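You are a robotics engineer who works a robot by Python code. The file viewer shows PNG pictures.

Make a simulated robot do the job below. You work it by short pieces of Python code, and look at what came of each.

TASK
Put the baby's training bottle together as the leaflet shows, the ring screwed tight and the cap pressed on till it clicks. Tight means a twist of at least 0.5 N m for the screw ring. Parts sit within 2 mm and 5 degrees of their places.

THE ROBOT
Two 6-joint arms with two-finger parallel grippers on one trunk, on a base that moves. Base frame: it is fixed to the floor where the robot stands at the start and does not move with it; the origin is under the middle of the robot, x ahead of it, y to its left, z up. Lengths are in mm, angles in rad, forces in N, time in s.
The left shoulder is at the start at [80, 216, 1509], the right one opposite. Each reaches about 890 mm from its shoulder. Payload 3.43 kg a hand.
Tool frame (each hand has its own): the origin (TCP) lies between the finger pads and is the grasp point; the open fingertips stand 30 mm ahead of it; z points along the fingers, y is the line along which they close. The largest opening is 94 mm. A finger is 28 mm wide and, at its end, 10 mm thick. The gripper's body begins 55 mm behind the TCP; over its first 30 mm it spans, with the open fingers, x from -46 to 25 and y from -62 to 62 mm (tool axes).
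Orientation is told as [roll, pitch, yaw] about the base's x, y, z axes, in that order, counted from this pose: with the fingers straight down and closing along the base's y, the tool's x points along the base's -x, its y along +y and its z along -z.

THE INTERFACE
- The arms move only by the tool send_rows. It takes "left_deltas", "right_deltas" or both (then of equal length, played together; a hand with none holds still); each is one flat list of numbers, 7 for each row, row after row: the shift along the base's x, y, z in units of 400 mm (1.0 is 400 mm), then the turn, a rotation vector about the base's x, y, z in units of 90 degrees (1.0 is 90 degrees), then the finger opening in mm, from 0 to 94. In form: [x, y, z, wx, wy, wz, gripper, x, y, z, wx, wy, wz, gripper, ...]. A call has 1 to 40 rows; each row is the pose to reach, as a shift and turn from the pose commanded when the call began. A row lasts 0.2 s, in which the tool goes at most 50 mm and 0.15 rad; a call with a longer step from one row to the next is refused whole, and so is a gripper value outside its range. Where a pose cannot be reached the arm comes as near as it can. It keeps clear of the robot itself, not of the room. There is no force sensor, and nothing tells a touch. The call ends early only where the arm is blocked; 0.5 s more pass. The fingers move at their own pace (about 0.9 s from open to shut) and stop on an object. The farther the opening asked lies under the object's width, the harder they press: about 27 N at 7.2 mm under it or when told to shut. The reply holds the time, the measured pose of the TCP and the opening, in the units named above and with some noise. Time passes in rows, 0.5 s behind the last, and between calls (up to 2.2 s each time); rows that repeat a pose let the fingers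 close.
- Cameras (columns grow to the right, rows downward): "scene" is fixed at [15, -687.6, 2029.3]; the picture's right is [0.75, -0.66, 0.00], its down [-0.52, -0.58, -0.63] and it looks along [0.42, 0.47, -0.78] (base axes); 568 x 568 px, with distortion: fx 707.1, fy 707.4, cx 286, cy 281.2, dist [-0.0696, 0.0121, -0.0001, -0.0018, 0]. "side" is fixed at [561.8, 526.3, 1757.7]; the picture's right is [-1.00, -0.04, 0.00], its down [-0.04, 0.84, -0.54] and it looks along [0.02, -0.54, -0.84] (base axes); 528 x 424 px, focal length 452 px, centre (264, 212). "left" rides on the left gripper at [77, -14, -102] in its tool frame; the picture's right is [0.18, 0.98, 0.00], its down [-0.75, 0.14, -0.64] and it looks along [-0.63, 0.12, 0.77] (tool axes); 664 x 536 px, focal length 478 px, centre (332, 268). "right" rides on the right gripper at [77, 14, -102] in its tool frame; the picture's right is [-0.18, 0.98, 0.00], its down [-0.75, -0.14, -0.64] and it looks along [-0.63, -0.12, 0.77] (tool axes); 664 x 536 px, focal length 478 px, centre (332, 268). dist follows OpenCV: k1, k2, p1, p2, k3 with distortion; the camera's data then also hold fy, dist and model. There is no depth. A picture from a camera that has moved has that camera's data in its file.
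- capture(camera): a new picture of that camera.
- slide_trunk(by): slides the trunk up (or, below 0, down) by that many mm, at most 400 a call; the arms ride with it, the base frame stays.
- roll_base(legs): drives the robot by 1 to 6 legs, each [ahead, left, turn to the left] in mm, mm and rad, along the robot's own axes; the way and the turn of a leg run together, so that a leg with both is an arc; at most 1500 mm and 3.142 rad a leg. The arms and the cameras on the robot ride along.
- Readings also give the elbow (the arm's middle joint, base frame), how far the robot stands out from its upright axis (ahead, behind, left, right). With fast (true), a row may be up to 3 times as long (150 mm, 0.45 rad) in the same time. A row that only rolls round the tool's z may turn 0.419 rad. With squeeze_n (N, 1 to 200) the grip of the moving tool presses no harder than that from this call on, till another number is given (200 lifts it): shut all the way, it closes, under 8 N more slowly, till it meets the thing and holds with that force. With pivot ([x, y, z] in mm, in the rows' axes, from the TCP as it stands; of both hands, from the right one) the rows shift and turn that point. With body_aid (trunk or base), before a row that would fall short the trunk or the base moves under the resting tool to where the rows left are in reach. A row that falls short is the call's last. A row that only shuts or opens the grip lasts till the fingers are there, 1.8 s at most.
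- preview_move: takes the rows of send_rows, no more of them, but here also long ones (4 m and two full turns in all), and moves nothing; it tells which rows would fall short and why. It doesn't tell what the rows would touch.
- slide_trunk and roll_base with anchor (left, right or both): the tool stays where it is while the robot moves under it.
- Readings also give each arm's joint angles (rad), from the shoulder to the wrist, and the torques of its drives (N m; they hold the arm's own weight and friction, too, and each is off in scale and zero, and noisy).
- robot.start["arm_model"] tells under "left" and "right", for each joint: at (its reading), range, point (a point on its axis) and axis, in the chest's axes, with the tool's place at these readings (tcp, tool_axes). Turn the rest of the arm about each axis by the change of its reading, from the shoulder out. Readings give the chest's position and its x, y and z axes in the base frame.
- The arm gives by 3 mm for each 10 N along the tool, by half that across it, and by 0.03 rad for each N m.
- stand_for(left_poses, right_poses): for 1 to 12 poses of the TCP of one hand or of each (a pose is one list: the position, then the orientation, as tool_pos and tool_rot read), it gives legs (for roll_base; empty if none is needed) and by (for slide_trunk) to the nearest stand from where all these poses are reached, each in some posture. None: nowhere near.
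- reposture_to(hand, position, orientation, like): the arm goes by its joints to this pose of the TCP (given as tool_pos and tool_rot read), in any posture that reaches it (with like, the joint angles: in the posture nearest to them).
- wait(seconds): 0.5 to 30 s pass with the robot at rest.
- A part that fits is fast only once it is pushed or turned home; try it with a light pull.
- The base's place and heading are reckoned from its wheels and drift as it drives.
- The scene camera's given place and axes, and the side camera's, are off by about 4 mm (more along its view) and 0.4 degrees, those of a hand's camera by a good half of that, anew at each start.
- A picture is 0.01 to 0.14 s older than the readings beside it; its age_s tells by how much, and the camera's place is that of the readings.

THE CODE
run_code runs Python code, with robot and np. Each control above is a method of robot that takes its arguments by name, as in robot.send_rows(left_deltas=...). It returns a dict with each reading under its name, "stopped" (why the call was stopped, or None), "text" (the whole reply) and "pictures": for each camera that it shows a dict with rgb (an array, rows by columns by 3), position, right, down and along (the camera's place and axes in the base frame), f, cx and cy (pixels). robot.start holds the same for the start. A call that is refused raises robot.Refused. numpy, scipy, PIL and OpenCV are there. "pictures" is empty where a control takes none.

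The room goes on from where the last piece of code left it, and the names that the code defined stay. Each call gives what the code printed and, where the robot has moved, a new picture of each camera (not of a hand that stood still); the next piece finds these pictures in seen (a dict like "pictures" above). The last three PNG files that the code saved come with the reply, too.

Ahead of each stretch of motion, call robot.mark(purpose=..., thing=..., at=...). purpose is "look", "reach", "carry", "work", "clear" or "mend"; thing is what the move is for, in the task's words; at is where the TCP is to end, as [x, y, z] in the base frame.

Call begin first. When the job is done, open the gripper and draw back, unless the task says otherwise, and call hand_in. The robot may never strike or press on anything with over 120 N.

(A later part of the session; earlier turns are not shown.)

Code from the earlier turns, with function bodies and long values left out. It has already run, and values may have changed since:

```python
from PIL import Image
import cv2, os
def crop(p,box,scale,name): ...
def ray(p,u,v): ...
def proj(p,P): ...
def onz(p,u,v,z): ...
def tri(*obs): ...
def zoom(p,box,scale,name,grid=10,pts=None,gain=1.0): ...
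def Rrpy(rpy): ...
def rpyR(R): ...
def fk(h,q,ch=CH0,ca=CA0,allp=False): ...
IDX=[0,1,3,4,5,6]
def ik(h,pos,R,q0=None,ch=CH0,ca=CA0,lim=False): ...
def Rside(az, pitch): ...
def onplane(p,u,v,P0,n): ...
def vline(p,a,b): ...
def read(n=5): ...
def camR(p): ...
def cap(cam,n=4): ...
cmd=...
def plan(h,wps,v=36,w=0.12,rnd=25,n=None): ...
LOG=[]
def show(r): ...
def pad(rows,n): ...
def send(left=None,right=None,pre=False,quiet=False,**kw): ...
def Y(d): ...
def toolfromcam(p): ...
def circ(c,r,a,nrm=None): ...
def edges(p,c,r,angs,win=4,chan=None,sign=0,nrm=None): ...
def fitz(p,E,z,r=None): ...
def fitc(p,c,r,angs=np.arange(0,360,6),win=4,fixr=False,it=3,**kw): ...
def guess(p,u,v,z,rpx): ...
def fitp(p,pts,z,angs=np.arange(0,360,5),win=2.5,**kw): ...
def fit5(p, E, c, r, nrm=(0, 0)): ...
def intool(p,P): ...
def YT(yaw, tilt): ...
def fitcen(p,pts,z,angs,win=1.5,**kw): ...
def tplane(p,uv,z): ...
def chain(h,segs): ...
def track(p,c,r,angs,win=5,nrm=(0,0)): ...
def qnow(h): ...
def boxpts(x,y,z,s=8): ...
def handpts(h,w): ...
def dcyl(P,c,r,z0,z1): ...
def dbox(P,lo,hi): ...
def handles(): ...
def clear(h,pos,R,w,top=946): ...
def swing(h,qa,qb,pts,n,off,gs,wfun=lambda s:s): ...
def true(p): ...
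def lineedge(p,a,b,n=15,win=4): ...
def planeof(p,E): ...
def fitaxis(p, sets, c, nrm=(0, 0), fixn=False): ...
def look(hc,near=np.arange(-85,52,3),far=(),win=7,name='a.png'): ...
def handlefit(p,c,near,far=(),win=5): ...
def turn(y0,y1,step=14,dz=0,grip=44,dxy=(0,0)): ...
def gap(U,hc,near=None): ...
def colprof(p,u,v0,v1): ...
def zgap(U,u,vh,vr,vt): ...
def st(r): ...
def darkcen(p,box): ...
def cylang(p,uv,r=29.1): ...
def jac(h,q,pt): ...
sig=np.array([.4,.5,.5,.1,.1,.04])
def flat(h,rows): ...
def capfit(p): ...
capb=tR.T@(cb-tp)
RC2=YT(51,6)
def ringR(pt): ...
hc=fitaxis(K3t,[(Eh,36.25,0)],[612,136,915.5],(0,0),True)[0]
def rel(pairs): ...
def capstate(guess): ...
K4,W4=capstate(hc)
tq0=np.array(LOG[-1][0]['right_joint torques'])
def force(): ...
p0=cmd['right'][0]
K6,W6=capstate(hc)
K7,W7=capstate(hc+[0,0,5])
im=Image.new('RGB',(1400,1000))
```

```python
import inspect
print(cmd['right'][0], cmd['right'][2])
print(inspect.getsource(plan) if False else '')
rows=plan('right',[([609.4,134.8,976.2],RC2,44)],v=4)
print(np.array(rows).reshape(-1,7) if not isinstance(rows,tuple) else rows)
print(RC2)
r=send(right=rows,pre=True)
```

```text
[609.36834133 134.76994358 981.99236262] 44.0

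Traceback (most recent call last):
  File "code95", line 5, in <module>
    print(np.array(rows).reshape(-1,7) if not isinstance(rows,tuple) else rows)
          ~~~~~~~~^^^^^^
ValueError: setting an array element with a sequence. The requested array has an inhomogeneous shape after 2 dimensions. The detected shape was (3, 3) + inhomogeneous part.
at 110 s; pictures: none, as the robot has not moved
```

```python
for r_ in rows: print(np.round(r_[0],1), r_[2])
print(np.round(RC2,3))
r=send(right=rows,pre=True)
```

```text
[609.4 134.8 980.7] 44.0
[609.4 134.8 977.5] 44.0
[609.4 134.8 976.2] 44.0
[[-0.626 -0.777  0.066]
 [-0.773  0.629  0.081]
 [-0.105  0.    -0.995]]
3 rows: every row is in reach
at 110 s; pictures: scene, side
```

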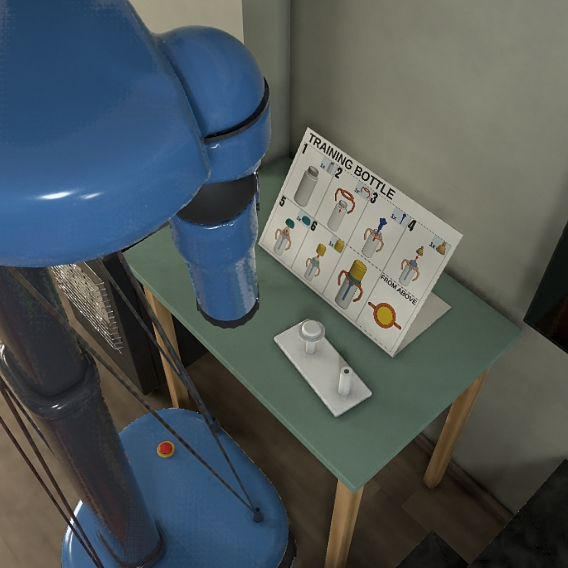

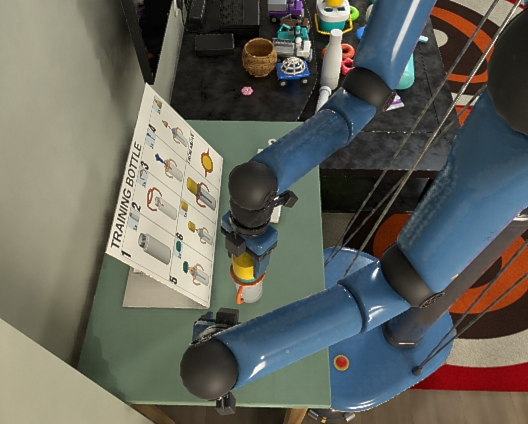

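```python
robot.mark(purpose='carry',thing='bottle',at=[609.4,134.8,976.2])
r=send(right=rows)
robot.mark(purpose='clear',thing='cap',at=[609.4,134.8,976.2])
p=np.array([609.4,134.8,976.2])
r=send(right=[(p,RC2,85.0)])
rows2=plan('right',[([607,132,1028],RC2,85),([560,20,1035],RC2,85)],v=30)
for r_ in rows2: print(np.round(r_[0],1), r_[2])
r=send(right=rows2,pre=True)
pl=robot.capture(camera='left')
```

```text
left [628.2, 277.6, 985.5] [-0.002, -0.576, -1.656] w 79.8 | cmd [628. 275. 985.] [ 0.    -0.576 -1.658] 
   q [0.492, -0.024, 0.0, 1.749, 0.522, -2.002, -1.991] tq [-0.42, 8.09, -0.59, 6.06, 0.59, -0.21, 0.03]
right [609.9, 134.1, 976.4] [0.0, -0.107, 0.891] w 56.3 | cmd [609.4 134.8 976.2] [-0.    -0.105  0.89 ] 
   q [-0.883, 0.18, 0.0, 1.569, 0.005, -1.632, -0.007] tq [-0.91, 10.76, 0.36, 7.53, 0.12, 0.2, 0.01]
stopped None t 110.3 chest [250.0, 11.4, 1512.6] base [245.9, 1.6, -0.008]
left [628.2, 277.7, 985.3] [-0.002, -0.576, -1.656] w 79.8 | cmd [628. 275. 985.] [ 0.    -0.576 -1.658] 
   q [0.492, -0.024, 0.0, 1.749, 0.522, -2.002, -1.991] tq [-0.24, 7.87, -0.56, 6.69, 0.63, -0.29, 0.04]
right [609.4, 135.4, 975.8] [0.0, -0.107, 0.891] w 85.5 | cmd [609.4 134.8 976.2] [-0.    -0.105  0.89 ] 
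   q [-0.883, 0.18, 0.0, 1.567, 0.003, -1.632, -0.007] tq [-0.73, 11.36, 0.22, 8.54, 0.17, 0.01, 0.07]
stopped None t 111.1 chest [249.9, 11.4, 1512.5] base [245.9, 1.6, -0.008]
[609.  134.3 985.1] 85.0
[ 607.5  132.2 1008.6] 85.0
[ 602.6  121.3 1025. ] 85.0
[ 593.5   99.9 1030. ] 85.0
[ 583.2   75.3 1031.5] 85.0
[ 572.9   50.7 1033.1] 85.0
[ 563.4   28.2 1034.5] 85.0
[ 560.   20. 1035.] 85.0
8 rows: every row is in reach
at 111 s; pictures: scene, right, side
```

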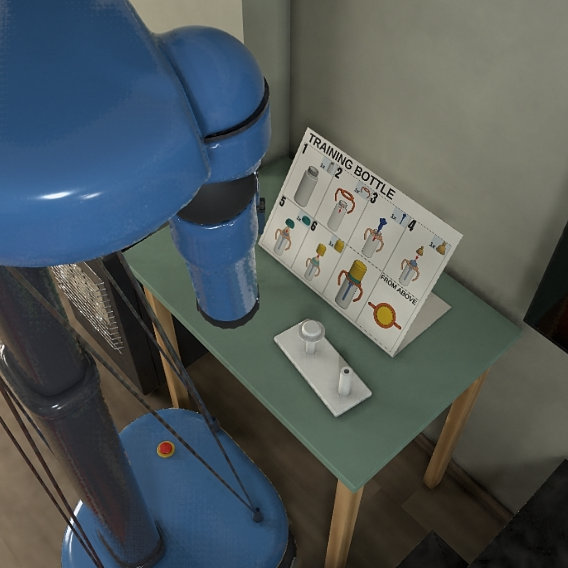

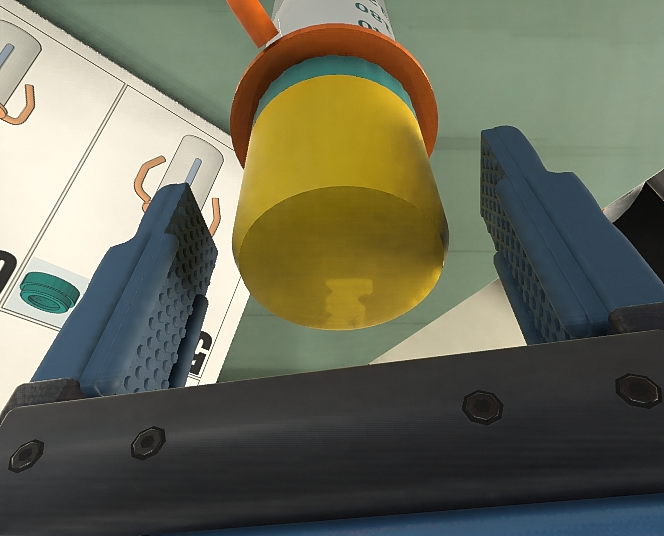

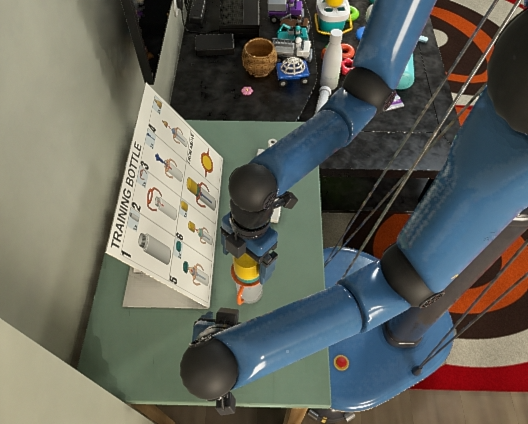

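```python
robot.mark(purpose='clear',thing='bottle',at=[560,20,1035])
r=send(right=rows2)
from PIL import Image
pl=robot.capture(camera='left')['pictures']['left']
Image.fromarray(pl['rgb']).resize((1328,1072),Image.LANCZOS).save('final_left.png')
ps=robot.capture(camera='side')['pictures']['side']
Image.fromarray(ps['rgb'][200:350,170:320]).resize((900,900),Image.LANCZOS).save('final_side.png')
```

```text
left [628.3, 277.7, 985.3] [-0.002, -0.576, -1.656] w 79.8 | cmd [628. 275. 985.] [ 0.    -0.576 -1.658] 
   q [0.492, -0.024, 0.0, 1.749, 0.522, -2.002, -1.993] tq [-0.43, 7.41, -0.66, 6.61, 0.61, -0.24, 0.08]
right [557.5, 21.3, 1034.9] [0.002, -0.107, 0.891] w 85.5 | cmd [ 560.   20. 1035.] [-0.    -0.105  0.89 ] 
   q [-0.775, -0.117, 0.0, 2.094, 0.017, -1.864, -0.112] tq [-1.25, 6.47, 0.83, 7.94, 0.03, -0.01, 0.09]
stopped None t 113.2 chest [249.9, 11.4, 1512.5] base [245.8, 1.6, -0.008]
at 113 s; pictures: scene, right, side, final_left.png, final_side.png
```

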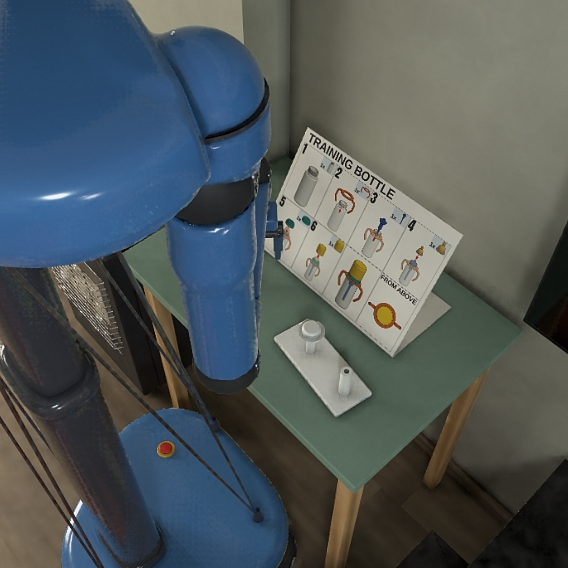

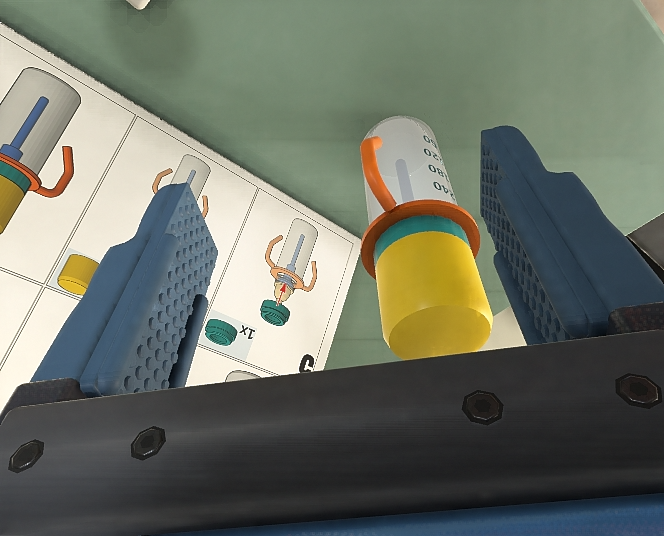

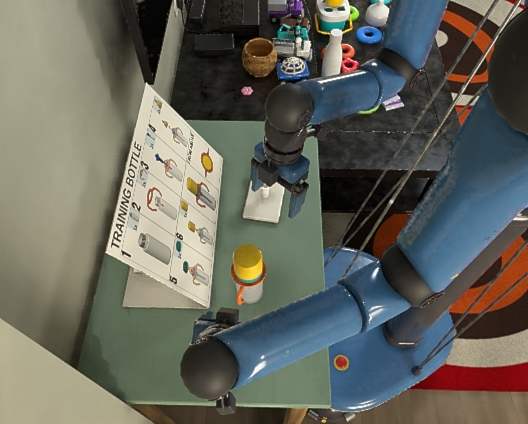

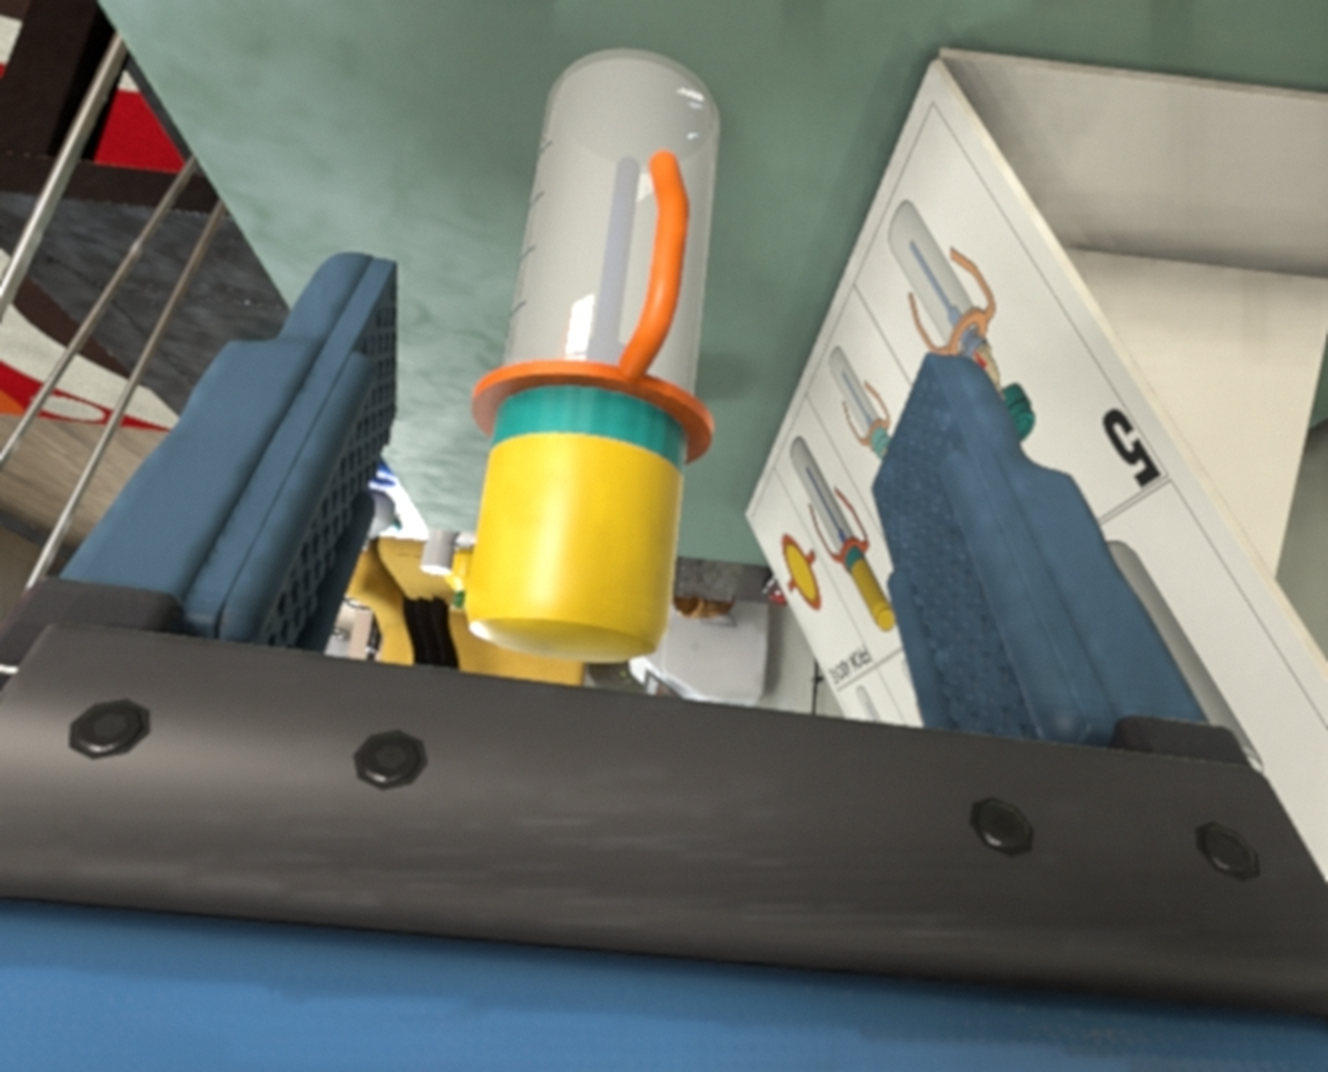

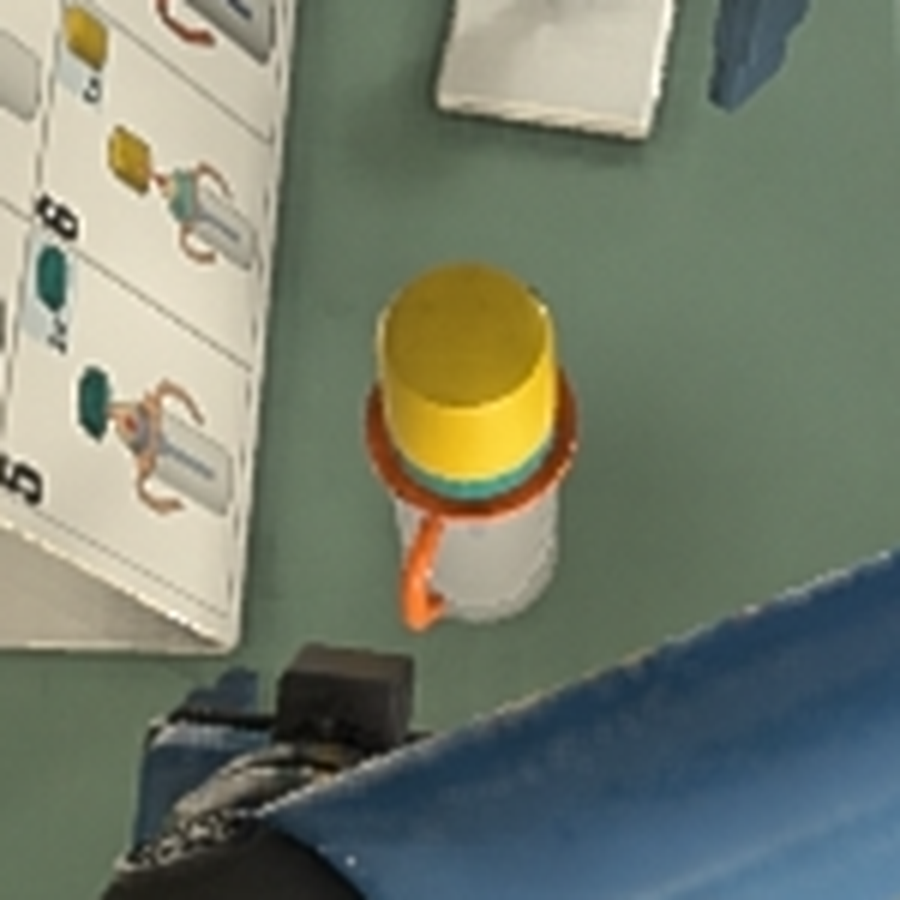

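Request:
hand_in()

```text
Handed in.
```

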